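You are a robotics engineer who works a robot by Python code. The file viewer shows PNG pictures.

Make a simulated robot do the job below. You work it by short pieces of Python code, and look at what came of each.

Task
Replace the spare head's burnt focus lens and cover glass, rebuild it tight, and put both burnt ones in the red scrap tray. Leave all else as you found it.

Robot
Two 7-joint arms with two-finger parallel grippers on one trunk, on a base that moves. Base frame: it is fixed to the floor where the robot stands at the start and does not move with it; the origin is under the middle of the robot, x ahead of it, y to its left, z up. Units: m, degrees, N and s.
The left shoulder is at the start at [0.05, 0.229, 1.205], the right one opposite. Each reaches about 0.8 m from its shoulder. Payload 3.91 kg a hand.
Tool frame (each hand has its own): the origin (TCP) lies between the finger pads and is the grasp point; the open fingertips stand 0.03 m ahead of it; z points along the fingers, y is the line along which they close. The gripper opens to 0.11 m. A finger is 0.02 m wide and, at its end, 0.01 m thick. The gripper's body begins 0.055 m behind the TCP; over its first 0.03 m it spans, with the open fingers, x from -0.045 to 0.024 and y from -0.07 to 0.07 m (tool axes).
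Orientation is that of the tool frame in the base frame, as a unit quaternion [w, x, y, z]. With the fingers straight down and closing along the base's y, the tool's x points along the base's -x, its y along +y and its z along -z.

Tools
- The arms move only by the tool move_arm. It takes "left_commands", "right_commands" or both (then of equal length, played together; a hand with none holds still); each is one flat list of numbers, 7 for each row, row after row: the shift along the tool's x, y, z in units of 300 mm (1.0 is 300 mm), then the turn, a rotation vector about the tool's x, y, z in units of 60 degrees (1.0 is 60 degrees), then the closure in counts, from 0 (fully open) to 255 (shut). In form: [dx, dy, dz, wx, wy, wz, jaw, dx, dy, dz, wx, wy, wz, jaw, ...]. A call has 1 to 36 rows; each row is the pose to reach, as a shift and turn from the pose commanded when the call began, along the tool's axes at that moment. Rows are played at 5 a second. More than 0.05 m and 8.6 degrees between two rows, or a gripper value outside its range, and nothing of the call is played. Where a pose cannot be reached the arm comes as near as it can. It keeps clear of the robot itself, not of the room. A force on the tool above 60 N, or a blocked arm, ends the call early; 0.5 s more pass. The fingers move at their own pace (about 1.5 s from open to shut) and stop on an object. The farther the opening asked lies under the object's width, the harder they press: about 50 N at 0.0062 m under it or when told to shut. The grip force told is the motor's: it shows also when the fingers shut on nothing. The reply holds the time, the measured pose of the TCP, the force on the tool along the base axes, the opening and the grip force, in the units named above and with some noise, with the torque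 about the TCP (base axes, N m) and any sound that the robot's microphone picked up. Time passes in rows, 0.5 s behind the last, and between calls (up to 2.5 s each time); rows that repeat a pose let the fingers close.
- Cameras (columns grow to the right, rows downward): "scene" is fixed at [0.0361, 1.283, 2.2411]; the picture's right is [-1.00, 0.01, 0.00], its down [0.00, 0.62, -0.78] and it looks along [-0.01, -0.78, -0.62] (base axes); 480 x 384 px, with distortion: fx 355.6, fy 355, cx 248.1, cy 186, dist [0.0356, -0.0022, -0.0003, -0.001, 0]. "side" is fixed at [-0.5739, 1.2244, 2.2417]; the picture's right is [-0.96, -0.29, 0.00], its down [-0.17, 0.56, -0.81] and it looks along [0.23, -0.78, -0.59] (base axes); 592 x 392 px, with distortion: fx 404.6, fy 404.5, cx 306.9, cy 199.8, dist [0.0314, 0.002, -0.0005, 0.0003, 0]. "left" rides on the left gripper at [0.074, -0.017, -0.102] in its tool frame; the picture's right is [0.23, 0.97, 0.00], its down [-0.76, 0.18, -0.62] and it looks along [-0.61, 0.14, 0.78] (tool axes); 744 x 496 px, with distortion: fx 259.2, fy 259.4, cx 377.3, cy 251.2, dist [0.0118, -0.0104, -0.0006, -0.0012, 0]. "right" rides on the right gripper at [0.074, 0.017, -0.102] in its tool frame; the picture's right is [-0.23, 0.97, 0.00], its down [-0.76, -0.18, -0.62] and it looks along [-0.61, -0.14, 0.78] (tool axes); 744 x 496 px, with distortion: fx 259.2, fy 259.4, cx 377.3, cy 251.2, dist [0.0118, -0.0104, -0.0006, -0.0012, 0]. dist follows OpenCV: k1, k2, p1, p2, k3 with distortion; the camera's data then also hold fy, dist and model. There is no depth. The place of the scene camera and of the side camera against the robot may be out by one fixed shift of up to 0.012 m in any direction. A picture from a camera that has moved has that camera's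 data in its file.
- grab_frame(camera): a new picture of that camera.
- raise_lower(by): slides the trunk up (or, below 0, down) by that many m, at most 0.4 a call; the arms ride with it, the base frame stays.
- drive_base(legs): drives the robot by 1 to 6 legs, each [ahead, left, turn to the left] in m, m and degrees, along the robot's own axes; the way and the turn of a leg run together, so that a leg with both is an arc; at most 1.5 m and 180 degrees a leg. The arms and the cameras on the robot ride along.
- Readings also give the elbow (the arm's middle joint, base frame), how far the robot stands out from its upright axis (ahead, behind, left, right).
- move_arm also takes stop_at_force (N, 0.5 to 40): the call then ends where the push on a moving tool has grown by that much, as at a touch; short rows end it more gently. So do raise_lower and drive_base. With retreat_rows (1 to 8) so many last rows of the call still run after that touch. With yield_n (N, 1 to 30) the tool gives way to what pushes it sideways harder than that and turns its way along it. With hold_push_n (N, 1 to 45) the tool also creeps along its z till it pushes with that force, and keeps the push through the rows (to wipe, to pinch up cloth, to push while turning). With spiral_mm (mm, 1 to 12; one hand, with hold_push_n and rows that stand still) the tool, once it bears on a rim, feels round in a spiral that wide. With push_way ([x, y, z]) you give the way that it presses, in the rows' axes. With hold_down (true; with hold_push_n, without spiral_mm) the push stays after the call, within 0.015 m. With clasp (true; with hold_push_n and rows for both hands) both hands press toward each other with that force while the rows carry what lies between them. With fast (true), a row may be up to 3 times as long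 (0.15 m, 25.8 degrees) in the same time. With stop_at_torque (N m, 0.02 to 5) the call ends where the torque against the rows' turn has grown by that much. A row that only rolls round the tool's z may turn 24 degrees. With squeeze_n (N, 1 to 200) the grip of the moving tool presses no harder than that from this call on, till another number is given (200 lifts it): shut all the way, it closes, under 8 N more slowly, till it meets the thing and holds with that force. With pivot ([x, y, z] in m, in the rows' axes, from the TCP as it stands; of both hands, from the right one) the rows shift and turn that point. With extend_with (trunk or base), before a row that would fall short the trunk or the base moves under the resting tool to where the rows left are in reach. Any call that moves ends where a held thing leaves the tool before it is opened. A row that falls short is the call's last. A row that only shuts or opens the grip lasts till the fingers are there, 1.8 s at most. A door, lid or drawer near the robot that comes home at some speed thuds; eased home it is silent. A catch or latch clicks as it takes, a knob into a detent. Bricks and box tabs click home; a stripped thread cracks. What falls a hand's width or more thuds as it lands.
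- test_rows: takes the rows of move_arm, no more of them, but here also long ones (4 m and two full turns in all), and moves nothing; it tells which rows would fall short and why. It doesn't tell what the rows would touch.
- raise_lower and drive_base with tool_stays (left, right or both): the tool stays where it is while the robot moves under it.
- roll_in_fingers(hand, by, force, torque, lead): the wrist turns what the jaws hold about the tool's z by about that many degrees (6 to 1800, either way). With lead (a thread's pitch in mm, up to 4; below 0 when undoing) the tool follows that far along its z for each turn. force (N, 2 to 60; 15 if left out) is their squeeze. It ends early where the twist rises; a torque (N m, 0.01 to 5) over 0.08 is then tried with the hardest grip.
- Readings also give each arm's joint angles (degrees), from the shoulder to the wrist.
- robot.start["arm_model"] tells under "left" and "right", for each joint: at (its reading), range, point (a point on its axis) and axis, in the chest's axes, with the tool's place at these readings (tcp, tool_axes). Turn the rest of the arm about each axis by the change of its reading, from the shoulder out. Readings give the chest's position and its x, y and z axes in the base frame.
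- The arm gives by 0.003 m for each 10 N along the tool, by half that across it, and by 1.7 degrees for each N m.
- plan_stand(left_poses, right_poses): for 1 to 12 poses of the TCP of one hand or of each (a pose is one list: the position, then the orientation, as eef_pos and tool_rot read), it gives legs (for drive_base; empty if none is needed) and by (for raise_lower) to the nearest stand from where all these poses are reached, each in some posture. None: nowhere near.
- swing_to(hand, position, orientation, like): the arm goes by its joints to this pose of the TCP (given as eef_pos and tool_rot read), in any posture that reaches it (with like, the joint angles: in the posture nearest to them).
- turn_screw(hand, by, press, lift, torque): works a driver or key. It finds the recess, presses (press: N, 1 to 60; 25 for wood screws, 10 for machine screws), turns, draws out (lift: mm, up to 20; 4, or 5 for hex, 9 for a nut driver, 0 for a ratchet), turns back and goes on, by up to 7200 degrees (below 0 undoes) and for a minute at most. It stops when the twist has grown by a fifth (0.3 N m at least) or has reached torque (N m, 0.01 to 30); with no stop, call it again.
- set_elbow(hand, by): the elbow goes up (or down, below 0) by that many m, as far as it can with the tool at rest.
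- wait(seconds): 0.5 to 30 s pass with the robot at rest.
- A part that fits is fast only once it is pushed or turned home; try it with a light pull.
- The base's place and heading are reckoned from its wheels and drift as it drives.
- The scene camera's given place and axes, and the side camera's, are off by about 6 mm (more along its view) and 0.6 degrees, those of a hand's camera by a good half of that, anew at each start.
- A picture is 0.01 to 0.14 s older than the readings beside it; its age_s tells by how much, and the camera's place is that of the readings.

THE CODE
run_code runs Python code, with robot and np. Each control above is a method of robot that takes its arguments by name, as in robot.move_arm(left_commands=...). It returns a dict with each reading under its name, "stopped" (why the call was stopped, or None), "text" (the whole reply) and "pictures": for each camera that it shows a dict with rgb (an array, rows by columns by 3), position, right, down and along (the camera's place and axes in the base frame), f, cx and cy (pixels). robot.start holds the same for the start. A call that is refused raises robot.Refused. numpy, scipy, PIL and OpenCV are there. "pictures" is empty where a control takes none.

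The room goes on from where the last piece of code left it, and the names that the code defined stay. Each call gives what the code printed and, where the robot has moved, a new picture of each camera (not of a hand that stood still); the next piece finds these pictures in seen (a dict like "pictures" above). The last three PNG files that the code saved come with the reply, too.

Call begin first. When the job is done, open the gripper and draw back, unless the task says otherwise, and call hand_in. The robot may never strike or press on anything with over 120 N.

Request:
begin()

```text
The code runs in /workdir/runs/start0.
t: 0.0
left_eef_pos: [0.3888, 0.1502, 1.1517]
left_tool_rot: [0.0, -0.001, 1.0, 0.0]
left_ft_force: [0.1, 0.3, 0.7]
left_ft_torque: [-0.02, 0.02, -0.02]
left_gripper_width: 0.11
left_finger_force: 0.0
left_joint angles: [109.8, 42.5, -87.2, 112.1, -70.3, 99.1, -108.4]
left_elbow: [0.2749, 0.4255, 1.2872]
right_eef_pos: [0.3494, -0.2259, 1.1027]
right_tool_rot: [0.0, 0.0, 1.0, 0.001]
right_ft_force: [-0.3, 0.0, 0.2]
right_ft_torque: [-0.03, -0.01, 0.03]
right_gripper_width: 0.1099
right_finger_force: 0.0
right_joint angles: [73.9, 54.7, -52.2, 126.0, -83.0, 115.2, -110.2]
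right_elbow: [0.2393, -0.4738, 1.1638]
trunk travel left (down, up): [-0.425, 0.078]
robot x, y, heading: [-0.0062, -0.0043, -0.2]
stands out: [0.434, 0.295, 0.483, 0.542]
chest position: [0.0003, -0.0001, 1.206]
chest axes: [[1.0, 0.0, 0.0], [0.0, 1.0, 0.0], [0.0, 0.0, 1.0]]
at 0 s; pictures: scene, right, left, side
```

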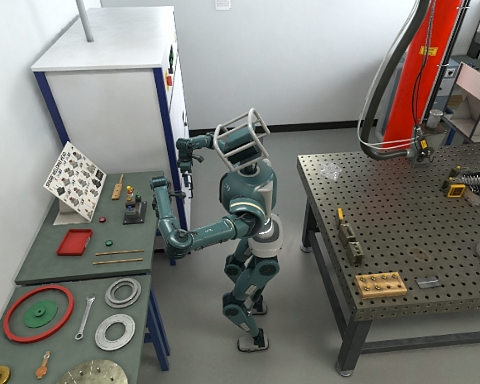

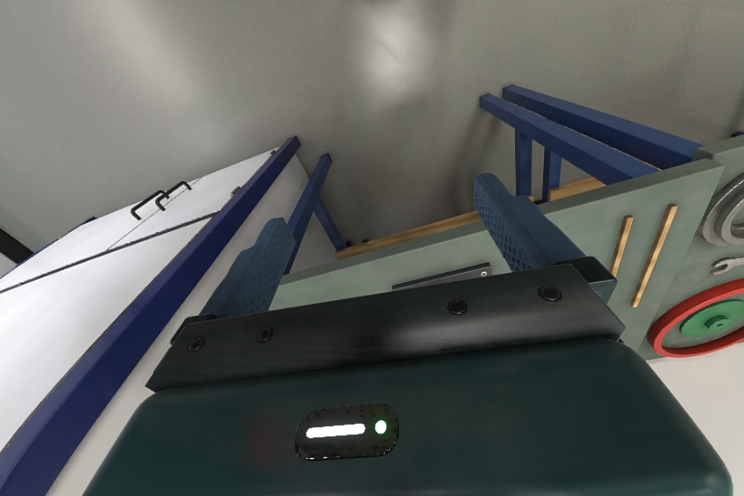

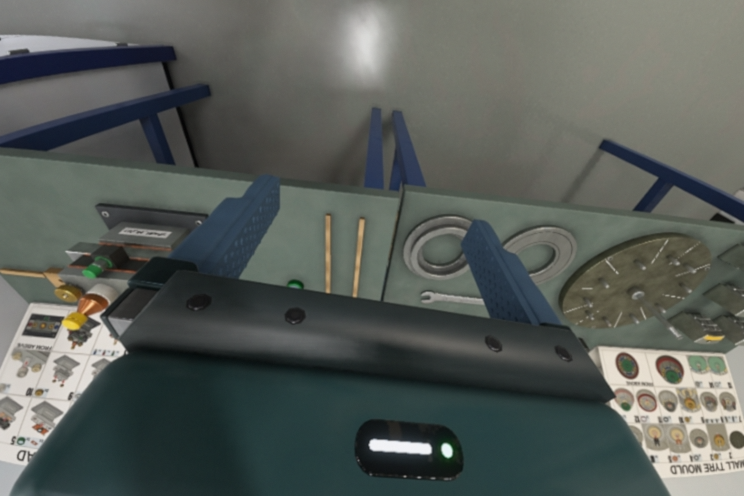

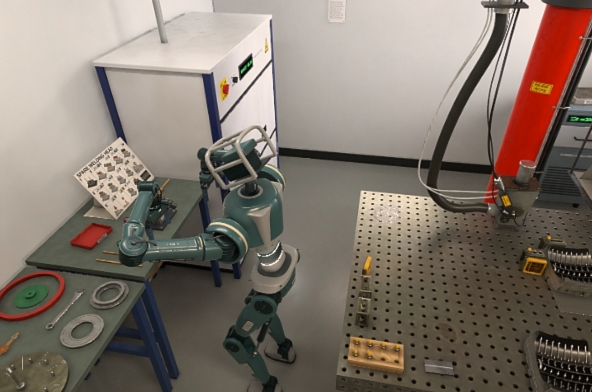

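```python
import numpy as np, cv2
from PIL import Image
s=robot.start
print({k:(v if k not in('pictures','text') else '...') for k,v in s.items()})
for k,p in s['pictures'].items():
    print(k,{a:(b if a!='rgb' else b.shape) for a,b in p.items()})
def crop(p,box,sc,name):
    im=Image.fromarray(p['rgb'] if isinstance(p,dict) else p).crop(box)
    im=im.resize((int(im.width*sc),int(im.height*sc)),Image.LANCZOS); im.save(name)
crop(s['pictures']['scene'],(20,130,200,290),6,'a.png')
crop(s['pictures']['side'],(50,125,230,285),6,'b.png')
crop(s['pictures']['left'],(0,180,260,480),4,'c.png')
```

```text
{'stopped': None, 'text': '...', 't': 0.0, 'left_eef_pos': [0.3888, 0.1502, 1.1517], 'left_tool_rot': [0.0, -0.001, 1.0, 0.0], 'left_ft_force': [0.1, 0.3, 0.7], 'left_ft_torque': [-0.02, 0.02, -0.02], 'left_gripper_width': 0.11, 'left_finger_force': 0.0, 'left_joint angles': [109.8, 42.5, -87.2, 112.1, -70.3, 99.1, -108.4], 'left_elbow': [0.2749, 0.4255, 1.2872], 'right_eef_pos': [0.3494, -0.2259, 1.1027], 'right_tool_rot': [0.0, 0.0, 1.0, 0.001], 'right_ft_force': [-0.3, 0.0, 0.2], 'right_ft_torque': [-0.03, -0.01, 0.03], 'right_gripper_width': 0.1099, 'right_finger_force': 0.0, 'right_joint angles': [73.9, 54.7, -52.2, 126.0, -83.0, 115.2, -110.2], 'right_elbow': [0.2393, -0.4738, 1.1638], 'trunk travel left (down, up)': [-0.425, 0.078], 'robot x, y, heading': [-0.0062, -0.0043, -0.2], 'stands out': [0.434, 0.295, 0.483, 0.542], 'chest position': [0.0003, -0.0001, 1.206], 'chest axes': [[1.0, 0.0, 0.0], [0.0, 1.0, 0.0], [0.0, 0.0, 1.0]], 'pictures': '...', 'arm_model': {'left': {'at': [109.79, 42.5, -87.25, 112.09, -70.26, 99.14, -108.4], 'range': [[-66.0, 170.0], [-23.0, 147.0], [-147.0, 147.0], [2.0, 144.0], [-164.0, 164.0], [-115.0, 115.0], [-172.0, 172.0]], 'point': [[0.05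, 0.1646, 0.0], [0.05, 0.229, 0.0], [0.1145, 0.2918, 0.0232], [0.2774, 0.4237, 0.0829], [0.3249, 0.3408, 0.1049], [0.3886, 0.1497, 0.1374], [0.3887, 0.1497, 0.0824]], 'axis': [[0.0, -1.0, 0.0], [-0.3386, 0.0, 0.9409], [-0.6937, -0.6756, -0.2496], [0.3687, -0.0354, -0.9289], [-0.3123, 0.9365, -0.1597], [0.9486, 0.3165, 0.0009], [-0.0011, 0.0005, 1.0]], 'slides': [False, False, False, False, False, False, False], 'tcp': [0.3889, 0.1497, -0.0526], 'tool_axes': [[-1.0, -0.001, -0.0011], [-0.001, 1.0, -0.0005], [0.0011, -0.0005, -1.0]]}, 'right': {'at': [73.87, 54.67, -52.25, 126.0, -83.0, 115.16, -110.18], 'range': [[-66.0, 170.0], [-23.0, 147.0], [-147.0, 147.0], [2.0, 144.0], [-164.0, 164.0], [-115.0, 115.0], [-172.0, 172.0]], 'point': [[0.05, -0.1646, 0.0], [0.05, -0.229, 0.0], [0.1017, -0.3049, -0.0149], [0.238, -0.4728, -0.0416], [0.2863, -0.3991, 0.0014], [0.35, -0.2258, 0.0882], [0.35, -0.2258, 0.0332]], 'axis': [[0.0, -1.0, 0.0], [-0.2778, 0.0, -0.9606], [0.5555, -0.8159, -0.1607], [-0.2602, -0.354, 0.8983], [0.3124, 0.8494, 0.4253], [-0.9385, 0.3452, 0.0], [0.0001, 0.0001, -1.0]], 'slides': [False, False, False, False, False, False, False], 'tcp': [0.35, -0.2258, -0.1018], 'tool_axes': [[-1.0, 0.0002, -0.0001], [0.0002, 1.0, 0.0001], [0.0001, 0.0001, -1.0]]}}}
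scene {'position': array([0.0361, 1.283 , 2.2411]), 'right': array([-1.    ,  0.0066,  0.    ]), 'down': array([ 0.0041,  0.6196, -0.7849]), 'along': array([-0.0052, -0.7849, -0.6196]), 'f': 355.6, 'cx': 248.1, 'cy': 186.0, 'fy': 355.0, 'dist': array([ 0.0356, -0.0022, -0.0003, -0.001 ,  0.    ]), 'model': 'radial', 'age_s': 0.06, 'rgb': (384, 480, 3)}
right {'position': array([ 0.2759, -0.2095,  1.2053]), 'right': array([0.2256, 0.9742, 0.    ]), 'down': array([ 0.7617, -0.1764,  0.6234]), 'along': array([ 0.6074, -0.1407, -0.7818]), 'f': 259.2, 'cx': 377.3, 'cy': 251.2, 'fy': 259.4, 'dist': array([ 0.0118, -0.0104, -0.0006, -0.0012,  0.    ]), 'model': 'radial', 'age_s': 0.041, 'rgb': (496, 744, 3)}
left {'position': array([0.3145, 0.1341, 1.2536]), 'right': array([-0.2274,  0.9738, -0.0027]), 'down': array([0.7606, 0.1792, 0.624 ]), 'along': array([ 0.608 ,  0.1398, -0.7815]), 'f': 259.2, 'cx': 377.3, 'cy': 251.2, 'fy': 259.4, 'dist': array([ 0.0118, -0.0104, -0.0006, -0.0012,  0.    ]), 'model': 'radial', 'age_s': 0.033, 'rgb': (496, 744, 3)}
side {'position': array([-0.5739,  1.2244,  2.2417]), 'right': array([-0.9582, -0.2862,  0.    ]), 'down': array([-0.1678,  0.5616, -0.8102]), 'along': array([ 0.2319, -0.7763, -0.5862]), 'f': 404.6, 'cx': 306.9, 'cy': 199.8, 'fy': 404.5, 'dist': array([ 0.0314,  0.002 , -0.0005,  0.0003,  0.    ]), 'model': 'radial', 'age_s': 0.095, 'rgb': (392, 592, 3)}
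at 0 s; pictures: a.png, b.png, c.png
```

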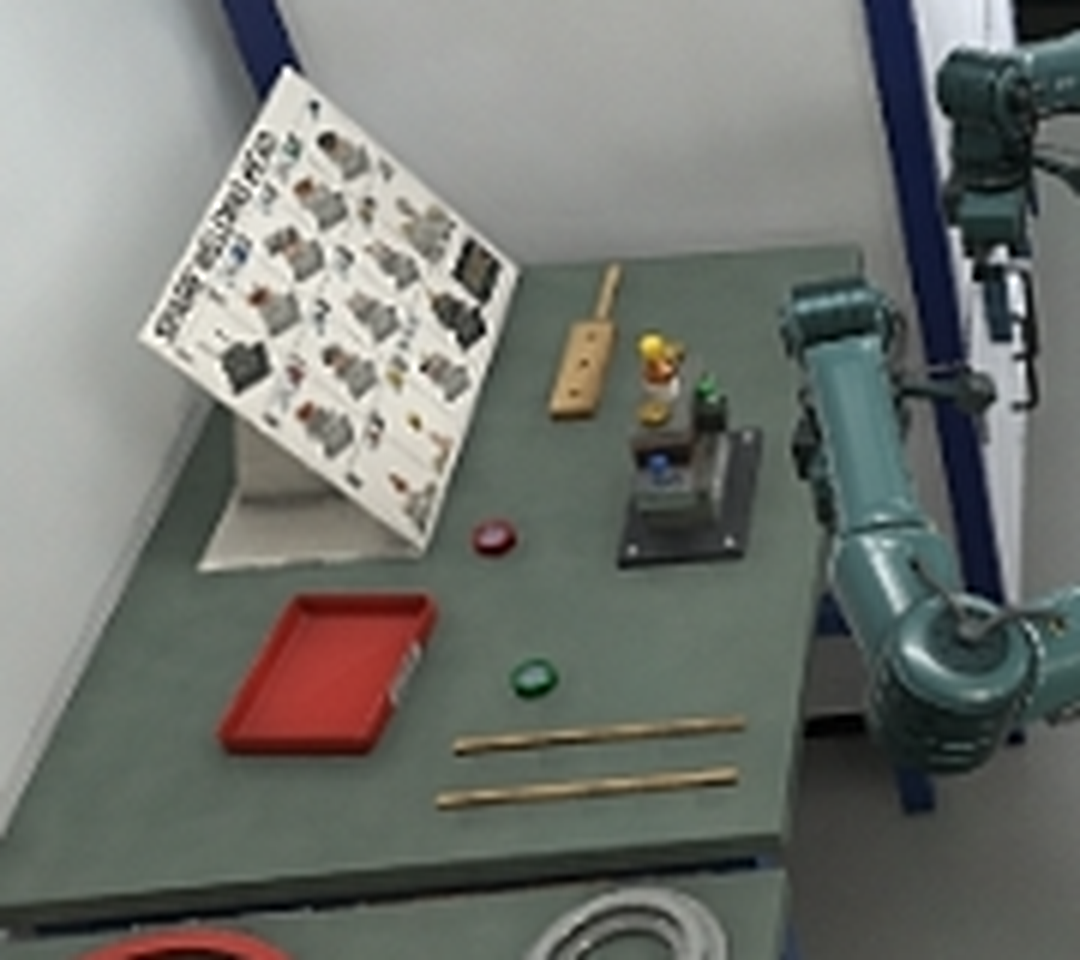

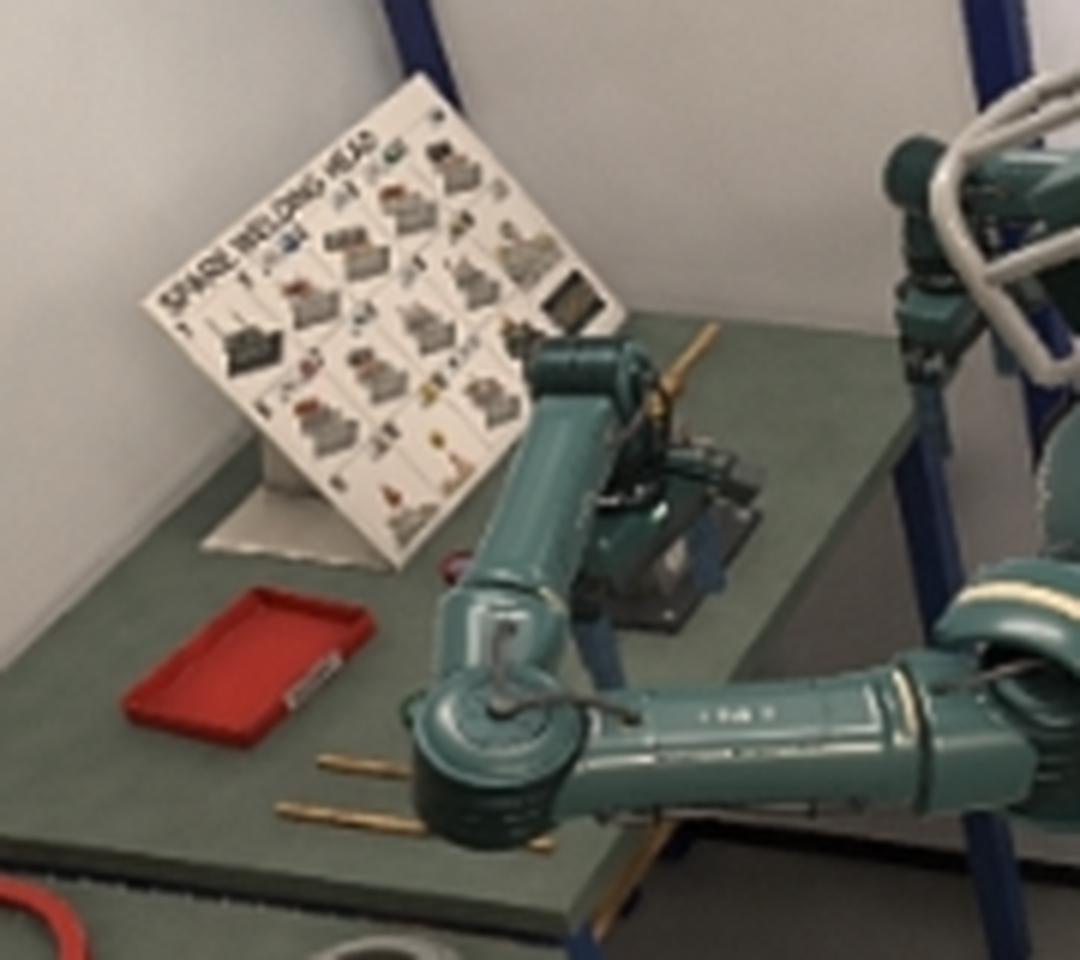

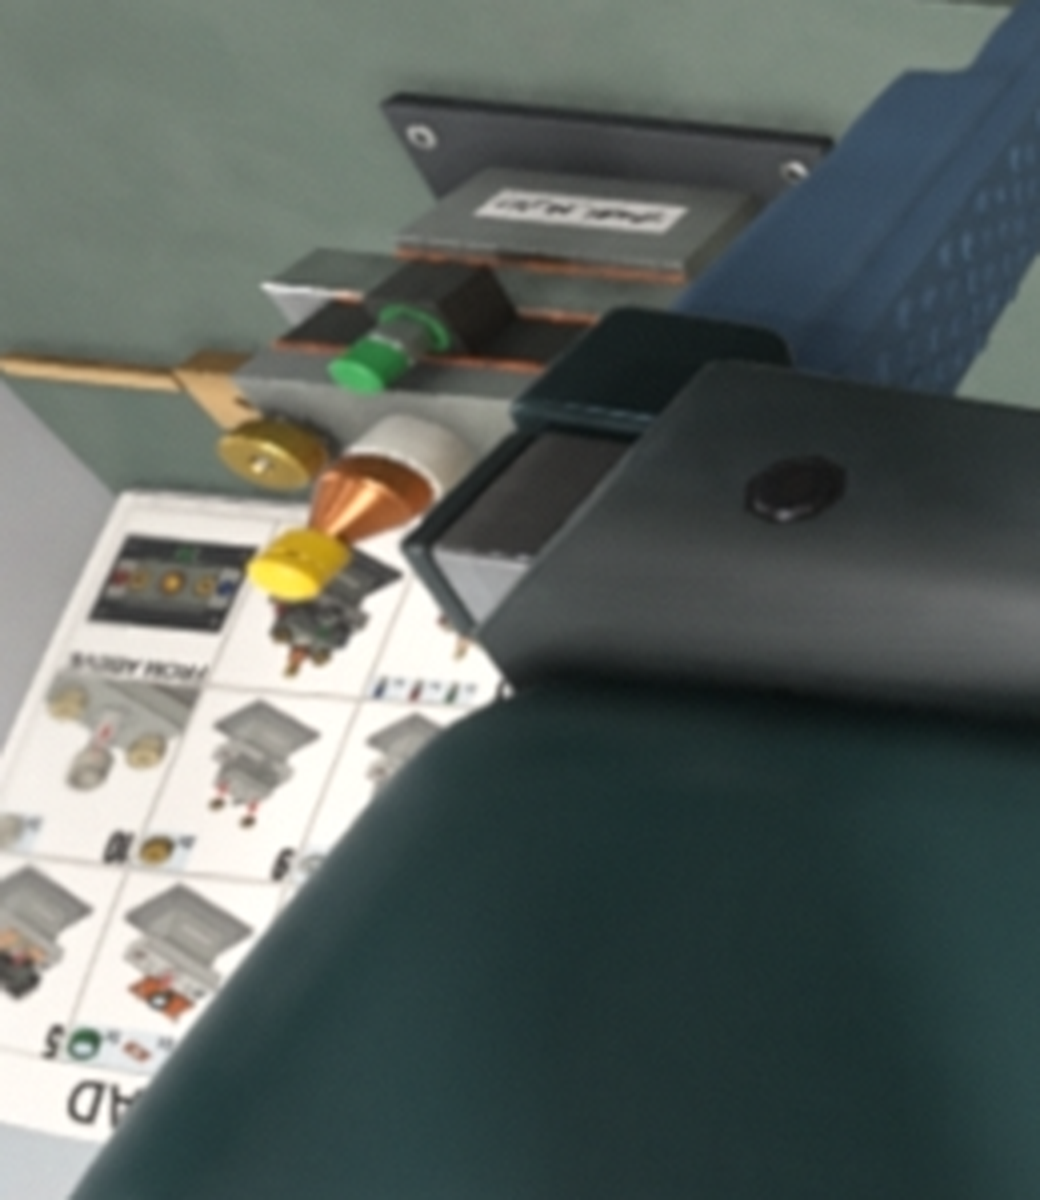

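```python
from scipy.spatial.transform import Rotation as Rot, Slerp
np.set_printoptions(precision=4,suppress=True,linewidth=160)
def q2R(q): return Rot.from_quat([q[1],q[2],q[3],q[0]]).as_matrix()
def R2q(R):
    x,y,z,w=Rot.from_matrix(R).as_quat(); return [float(w),float(x),float(y),float(z)]
def K(p): return np.array([[p['f'],0,p['cx']],[0,p['fy'],p['cy']],[0,0,1.]])
def camR(p): return np.array([p['right'],p['down'],p['along']]).T
def ray(p,u,v):
    n=cv2.undistortPoints(np.array([[[u,v]]],float),K(p),np.array(p['dist'],float))[0,0]
    d=camR(p)@np.array([n[0],n[1],1.]); return np.array(p['position'],float),d/np.linalg.norm(d)
def onz(p,u,v,z):
    o,d=ray(p,u,v); return o+d*(z-o[2])/d[2]
def proj(p,X):
    X=np.atleast_2d(np.array(X,float)); c=(X-p['position'])@camR(p)
    uv,_=cv2.projectPoints(c,np.zeros(3),np.zeros(3),K(p),np.array(p['dist'],float)); return uv[:,0,:].squeeze()
def tri(obs):
    A=np.zeros((3,3));b=np.zeros(3);rs=[]
    for p,u,v in obs:
        o,d=ray(p,u,v);M=np.eye(3)-np.outer(d,d);A+=M;b+=M@o;rs.append((o,M))
    X=np.linalg.solve(A,b); return X,[round(float(np.linalg.norm(M@(X-o)))*1000,1) for o,M in rs]
P0=s['pictures']
sc,sd,lf=P0['scene'],P0['side'],P0['left']
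def A(u,v): return (sc,20+u/6-.5,130+v/6-.5)
def B(u,v): return (sd,50+u/6-.5,125+v/6-.5)
def C(u,v): return (lf,u/4-.5,180+v/4-.5)
print('sheet TL',tri([A(138,337),B(140,302)]))
print('sheet TR',tri([A(287,66),B(420,72)]))
print('sheet BL',tri([A(423,553),B(398,568)]))
print('sheet BR',tri([A(520,270),B(625,315),C(120,492)]))
print('yellow',tri([A(652,343),C(290,572)]))
print('green',tri([A(706,383),C(358,372)]))
print('plate c',tri([A(750,437),C(420,137)]))
print('green lens',tri([A(533,676),(lf,296,285)]))
print('tray',tri([A(222,740),B(125,710)]))
print('stick',tri([A(440,802),B(277,808)]))
print('stick',tri([A(740,775),B(553,848),(lf,361,218)]))
```

```text
sheet TL (array([ 1.0093, -0.0727,  1.1714]), [5.1, 5.1])
sheet TR (array([ 1.045 , -0.4741,  1.18  ]), [5.8, 5.8])
sheet BL (array([ 0.8637, -0.0921,  0.9121]), [5.2, 5.2])
sheet BR (array([ 0.9193, -0.5195,  0.8961]), [15.6, 6.5, 13.2])
yellow (array([ 0.6553, -0.1768,  1.0717]), [12.6, 12.6])
green (array([ 0.6161, -0.1772,  1.0254]), [12.8, 12.8])
plate c (array([ 0.6045, -0.2267,  0.9224]), [10.5, 10.5])
green lens (array([0.7178, 0.0564, 0.9058]), [12.3, 12.3])
tray (array([0.9399, 0.134 , 0.9241]), [6.6, 6.6])
stick (array([0.7529, 0.1907, 0.917 ]), [4.6, 4.6])
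stick (array([0.5317, 0.1576, 0.9042]), [5.9, 6.1, 3.6])
at 0 s; pictures: none, as the robot has not moved
```

```python
for n,a in dict(near_left=A(783,835),near_right=A(858,247),far_left=A(0,905),red=A(494,537),green=A(533,677),plate1=A(620,562),plate2=A(742,552),plate3=A(760,428),board1=A(552,412),board2=A(618,268)).items():
    print(n,onz(*a,0.90))
print('lf edge',onz(lf,0,147,.9),onz(lf,402,186,.9))
rt=P0['right']
print('rt edge',onz(rt,715,160,.9),onz(rt,285,280,.9))
print('cab top corner',tri([(sc,157,69),(sd,207,74)]),tri([(sc,32,69),(sd,95,64)]))
print('cab foot',onz(sc,172,265,0),onz(rt,295,138,0))
print('table leg',onz(rt,483,97,0),onz(rt,506,88,0),onz(rt,328,155,0))
import inspect
print([m for m in dir(robot) if not m.startswith('_')])
```

```text
near_left [0.4881 0.2069 0.9   ]
near_right [ 0.5733 -0.5786  0.9   ]
far_left [1.0563 0.2632 0.9   ]
red [ 0.818  -0.1322  0.9   ]
green [0.7318 0.0385 0.9   ]
plate1 [ 0.6967 -0.0988  0.9   ]
plate2 [ 0.5916 -0.1106  0.9   ]
plate3 [ 0.6129 -0.2815  0.9   ]
board1 [ 0.8176 -0.3069  0.9   ]
board2 [ 0.8177 -0.5419  0.9   ]
lf edge [ 0.5315 -0.3407  0.9   ] [0.4635 0.2048 0.9   ]
rt edge [0.4691 0.1604 0.9   ] [ 0.538  -0.4264  0.9   ]
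cab top corner (array([ 0.5116, -0.6153,  1.5426]), [2.5, 2.5]) (array([ 1.1294, -0.5479,  1.5577]), [6.8, 6.8])
cab foot [ 0.6258 -0.5494  0.    ] [ 0.5107 -0.6353  0.    ]
table leg [0.5357 0.1679 0.    ] [0.5243 0.2561 0.    ] [ 0.6128 -0.5192  0.    ]
['Refused', 'start']
at 0 s; pictures: none, as the robot has not moved
```

```python
LAST={'r':s}
JAW={'left':0,'right':0}
def upd(r):
    LAST['r']=r; return r
def pose(h,r=None):
    r=r or LAST['r']; return np.array(r[h+'_eef_pos'],float),q2R(r[h+'_tool_rot'])
def brief(r,h):
    p,R=pose(h,r)
    print(f"t={r['t']} {h} p={p} z={R[:,2].round(3)} yaw={np.degrees(np.arctan2(-R[1,0],-R[0,0])):.1f} F={r[h+'_ft_force']} T={r[h+'_ft_torque']} w={r[h+'_gripper_width']} g={r[h+'_finger_force']} stop={r['stopped']}")
    for l in r['text'].split('\n'):
        k=l.split(':')[0]
        if not(k=='t' or k.startswith('left_') or k.startswith('right_') or k in('trunk travel left (down, up)','robot x, y, heading','stands out','chest position','chest axes') or l.startswith('at ')): print('   >>',l)
def rows_to(p0,R0,wps,jaw,step=0.03,astep=7.5):
    rows=[];pa,Ra=p0,R0
    for wp in wps:
        pb,Rb=np.array(wp[0],float),wp[1]; j=wp[2] if len(wp)>2 else jaw
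        rv=Rot.from_matrix(Ra.T@Rb).as_rotvec()
        n=max(1,int(np.ceil(max(np.linalg.norm(pb-pa)/step,np.degrees(np.linalg.norm(rv))/astep))))
        for i in range(1,n+1):
            f=i/n;p=pa+(pb-pa)*f;R=Ra@Rot.from_rotvec(rv*f).as_matrix()
            rows.append(list(R0.T@(p-p0)/0.3)+list(np.degrees(Rot.from_matrix(R0.T@R).as_rotvec())/60)+[j])
        pa,Ra=pb,Rb
    return rows
def flat(rows): return [float(x) for r in rows for x in r]
def Rdown(yaw=0,pitch=0,roll=0):
    # fingers down; yaw about base z; pitch>0 tilts fingers away from camera side (ahead at yaw 0)
    R0=np.array([[-1.,0,0],[0,1,0],[0,0,-1]])
    return Rot.from_euler('z',yaw,degrees=True).as_matrix()@Rot.from_euler('y',-pitch,degrees=True).as_matrix()@Rot.from_euler('x',roll,degrees=True).as_matrix()@R0
def test(h,wps):
    p0,R0=pose(h); rows=rows_to(p0,R0,wps,JAW[h],step=0.1,astep=20)
    r=robot.test_rows(**{h+'_commands':flat(rows)}); print(r['text'] if isinstance(r,dict) else r); return r
def go(h,p,R=None,step=0.03,astep=7.5,quiet=False,**kw):
    p0,R0=pose(h); R=R0 if R is None else R
    rows=rows_to(p0,R0,[(p,R)],JAW[h],step,astep)
    if len(rows)>36:
        f=35/len(rows); rv=Rot.from_matrix(R0.T@R).as_rotvec()
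        r=go(h,p0+(np.array(p)-p0)*f,R0@Rot.from_rotvec(rv*f).as_matrix(),step,astep,True,**kw)
        if r['stopped']: brief(r,h); return r
        return go(h,p,R,step,astep,quiet,**kw)
    r=upd(robot.move_arm(**{h+'_commands':flat(rows)},**kw))
    if not quiet or r['stopped']: brief(r,h)
    return r
def grab(c):
    r=robot.grab_frame(camera=c); return r['pictures'][c]
go('right',[0.33,-0.226,1.20],Rdown(0))
go('left',[0.33,0.2,1.20],Rdown(0))
r=upd(robot.drive_base(legs=[[0.15,0,0]]));print(r['text'])
```

```text
t=1.4 right p=[ 0.3305 -0.2258  1.2007] z=[ 0.     0.002 -1.   ] yaw=-0.1 F=[-1.1, 0.3, 0.1] T=[0.01, 0.0, -0.01] w=0.1099 g=0.0 stop=None
   >> right joints allow a turn about the tool's z of: [290.0, -60.0]
t=2.7 left p=[0.3322 0.2019 1.2012] z=[ 0.002 -0.002 -1.   ] yaw=0.1 F=[0.1, 0.0, 0.2] T=[0.01, 0.0, 0.0] w=0.11 g=0.0 stop=None
   >> left joints allow a turn about the tool's z of: [70.0, -300.0]
t: 4.3
left_eef_pos: [0.4831, 0.2029, 1.1997]
left_tool_rot: [0.0, -0.002, 1.0, 0.0]
left_ft_force: [0.6, 0.1, 0.1]
left_ft_torque: [-0.02, 0.02, 0.02]
left_gripper_width: 0.11
left_finger_force: 0.1
left_joint angles: [116.0, 53.7, -81.2, 120.4, -60.7, 106.7, -107.5]
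left_elbow: [0.3765, 0.4682, 1.2937]
right_eef_pos: [0.4828, -0.2244, 1.201]
right_tool_rot: [0.0, -0.002, 1.0, 0.0]
right_ft_force: [0.4, 0.4, 0.4]
right_ft_torque: [-0.02, 0.03, -0.02]
right_gripper_width: 0.1099
right_finger_force: 0.0
right_joint angles: [103.3, 56.0, -66.1, 120.8, -63.6, 115.0, -107.6]
right_elbow: [0.3837, -0.4731, 1.2565]
trunk travel left (down, up): [-0.425, 0.078]
robot x, y, heading: [0.153, 0.0012, 0.2]
stands out: [0.376, 0.295, 0.529, 0.543]
chest position: [0.1518, 0.0003, 1.2044]
chest axes: [[1.0, 0.0037, -0.0006], [-0.0037, 1.0, 0.0], [0.0006, 0.0, 1.0]]
at 4 s; pictures: scene, right, left, side
```

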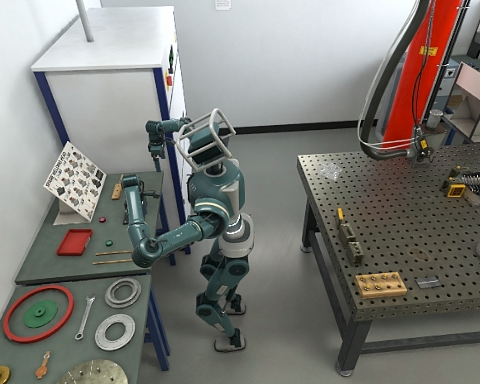

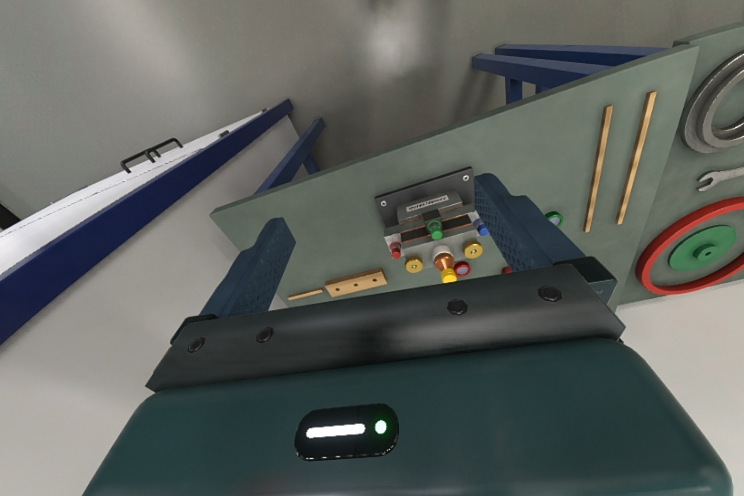

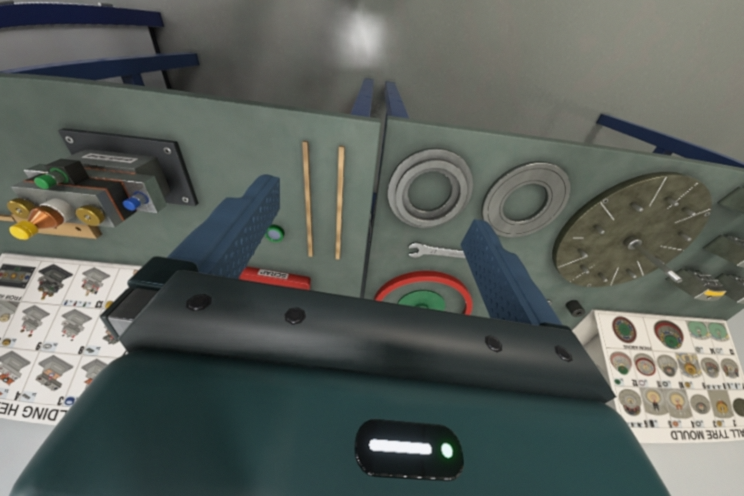

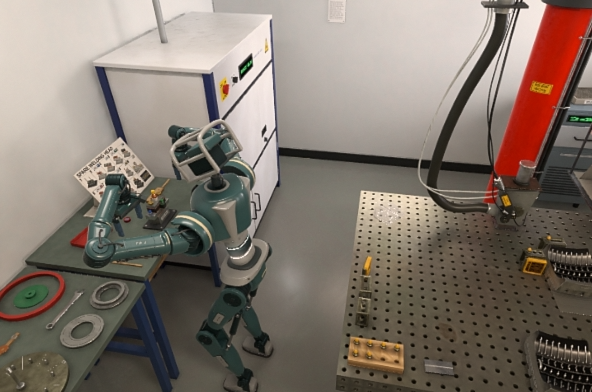

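```python
test('right',[([0.62,-0.27,1.22],Rdown(7,55)),([0.82,-0.29,1.16],Rdown(7,55))])
go('right',[0.62,-0.27,1.22],Rdown(7,55))
go('right',[0.82,-0.29,1.16],Rdown(7,55))
p=grab('right')
def sheetview(p,name,u0=-0.02,u1=0.45,v0=-0.02,v1=0.33,ppm=3000):
    TL=np.array([1.0,-0.075,1.165]);ex=np.array([0.1165,-0.993,0]);n=np.array([0.993,0.1165,0]);ey=-n*0.5+np.array([0,0,-0.866])
    U,V=np.meshgrid(np.arange(u0,u1,1/ppm),np.arange(v0,v1,1/ppm))
    X=TL+U[...,None]*ex+V[...,None]*ey
    uv=proj(p,X.reshape(-1,3)).reshape(U.shape+(2,)).astype(np.float32)
    Image.fromarray(cv2.remap(p['rgb'],uv[...,0],uv[...,1],cv2.INTER_CUBIC)).save(name)
sheetview(p,'a.png')
```

```text
every row is in reach
t=6.5 right p=[ 0.6195 -0.2709  1.2195] z=[ 0.814  0.098 -0.573] yaw=7.1 F=[0.1, 0.0, 0.7] T=[0.0, 0.03, -0.01] w=0.1099 g=0.2 stop=None
   >> right joints allow a turn about the tool's z of: [300.0, -40.0]
t=8.6 right p=[ 0.8205 -0.2905  1.1601] z=[ 0.814  0.096 -0.573] yaw=7.2 F=[-0.6, -0.2, 0.6] T=[0.01, -0.01, 0.0] w=0.1099 g=0.1 stop=None
   >> right joints allow a turn about the tool's z of: [360.0, -30.0]
at 9 s; pictures: scene, right, side, a.png
```

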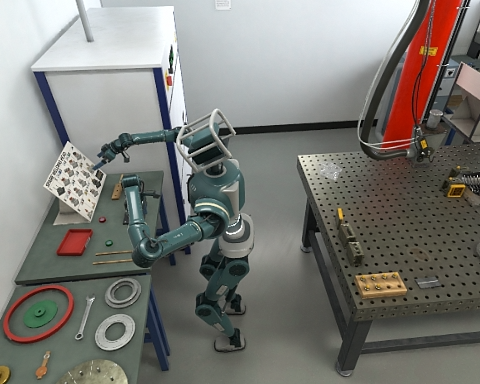

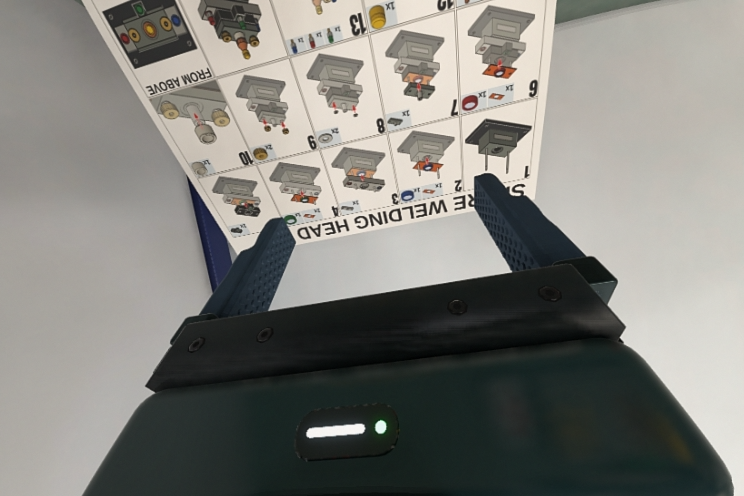

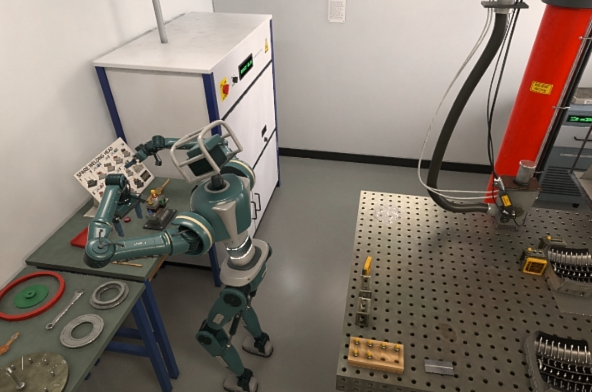

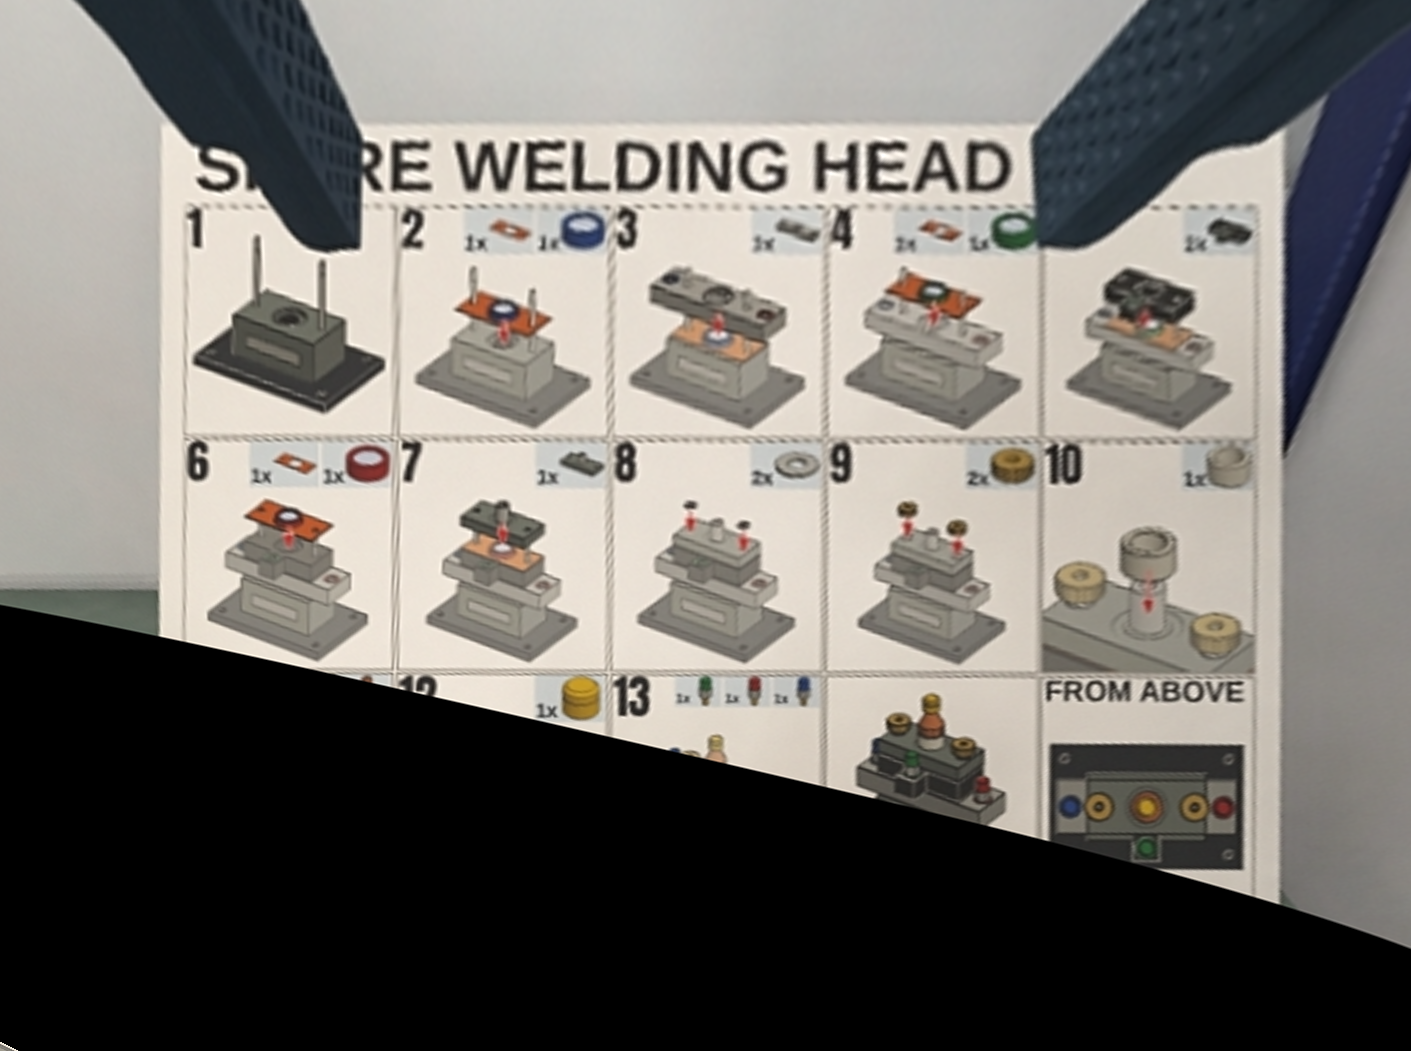

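```python
S={'a':p}
go('right',[0.82,-0.29,1.16],Rdown(7,32))
S['b']=grab('right')
sheetview(S['b'],'a.png',0.02,0.42,0.02,0.34,3500)
```

```text
t=10.2 right p=[ 0.8195 -0.2888  1.1601] z=[ 0.523  0.074 -0.849] yaw=6.7 F=[-0.5, -0.1, -0.3] T=[0.0, -0.01, 0.0] w=0.1099 g=0.1 stop=None
   >> right joints allow a turn about the tool's z of: [340.0, -10.0]
at 10 s; pictures: scene, right, side, a.png
```

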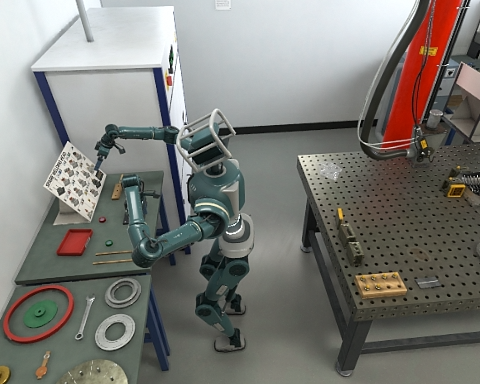

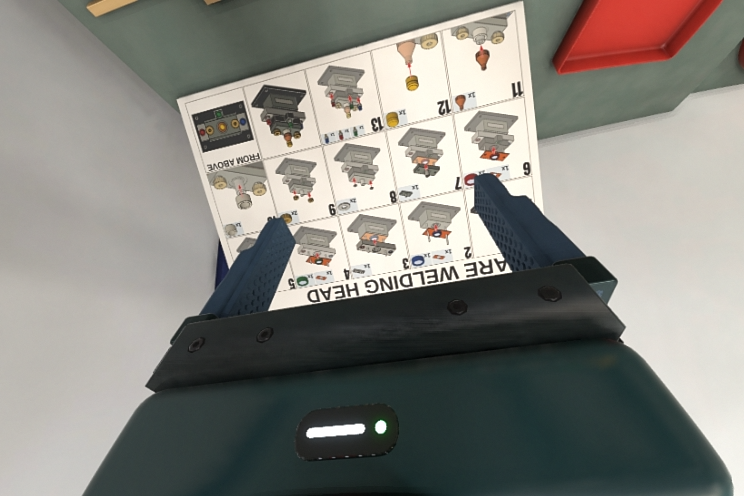

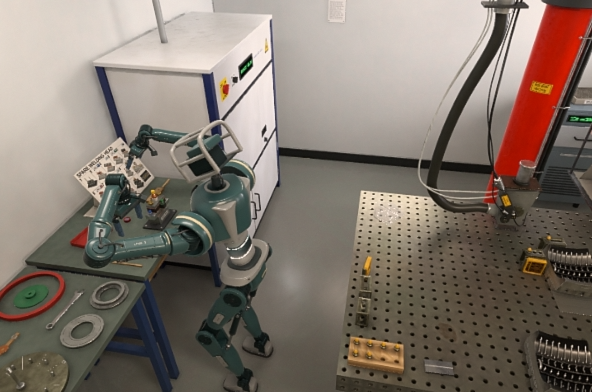

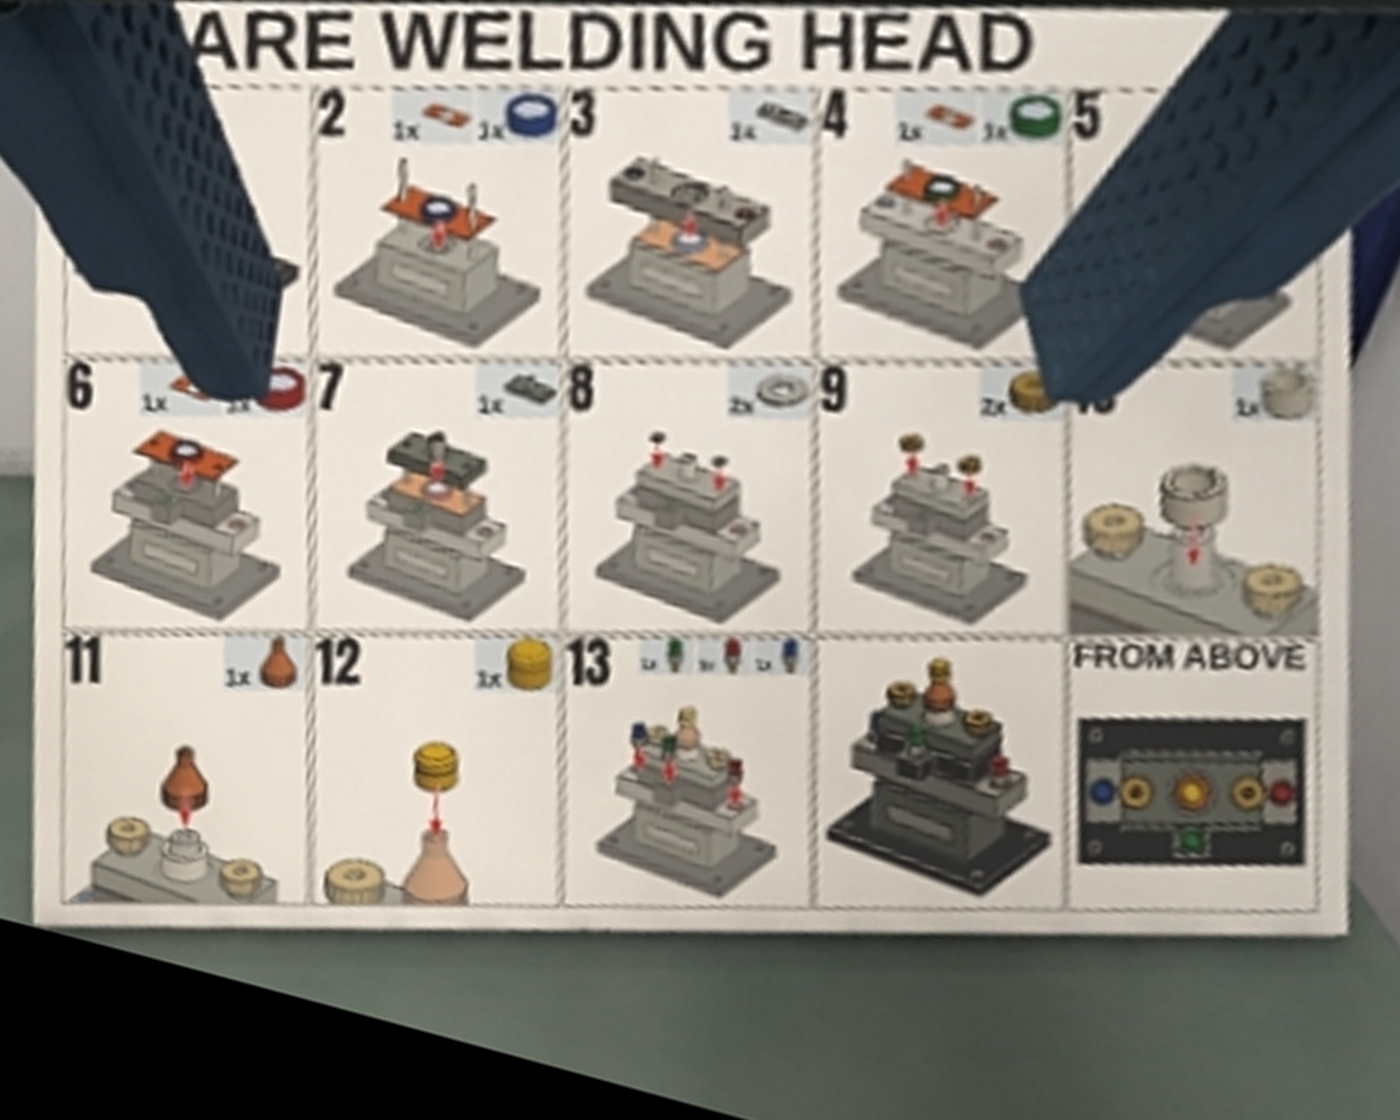

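```python
TL=np.array([1.0,-0.075,1.165]);ex=np.array([0.1165,-0.993,0]);n_=np.array([0.993,0.1165,0]);ey=-n_*0.5+np.array([0,0,-0.866]);nn=np.cross(ey,ex);print(nn)
def sheetpose(u,v,d=0.185,pitch=55):
    R=Rdown(7,pitch); cam=TL+u*ex+v*ey+nn*d
    return cam-R@np.array([0.074,0.017,-0.102]),R
for k,(u,v) in dict(c=(0.27,0.10),d=(0.11,0.13)).items():
    p_,R_=sheetpose(u,v); print(p_, 'tip dist',(p_+R_[:,2]*0.03-TL)@nn)
    go('right',p_,R_,step=0.02)
    S[k]=grab('right')
sheetview(S['c'],'a.png',0.16,0.42,0.03,0.22,5500)
sheetview(S['d'],'b.png',0.02,0.27,0.03,0.22,5500)
```

```text
[-0.8599 -0.1009  0.4998]
[ 0.9498 -0.3691  1.173 ] tip dist 0.04691105664472825
t=11.6 right p=[ 0.884  -0.3281  1.1668] z=[ 0.685  0.085 -0.724] yaw=6.7 F=[0.0, 0.3, -0.6] T=[-0.01, 0.03, 0.01] w=0.1099 g=0.0 stop=None
   >> right hand out of reach, approached as far as the arm can: row 5 (row 5: joint 7 at its end (1 is at the shoulder); short by 0.02 m and 3.0 degrees)
   >> right joints allow a turn about the tool's z of: [340.0, 0.0]
[ 0.9163 -0.212   1.147 ] tip dist 0.046911056644728284
t=13.4 right p=[ 0.9161 -0.212   1.1474] z=[ 0.814  0.097 -0.572] yaw=7.8 F=[0.4, 1.2, -0.9] T=[-0.02, 0.0, -0.05] w=0.1099 g=0.1 stop=None
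   >> right joints allow a turn about the tool's z of: [350.0, -20.0]
at 13 s; pictures: scene, right, side, a.png, b.png
```

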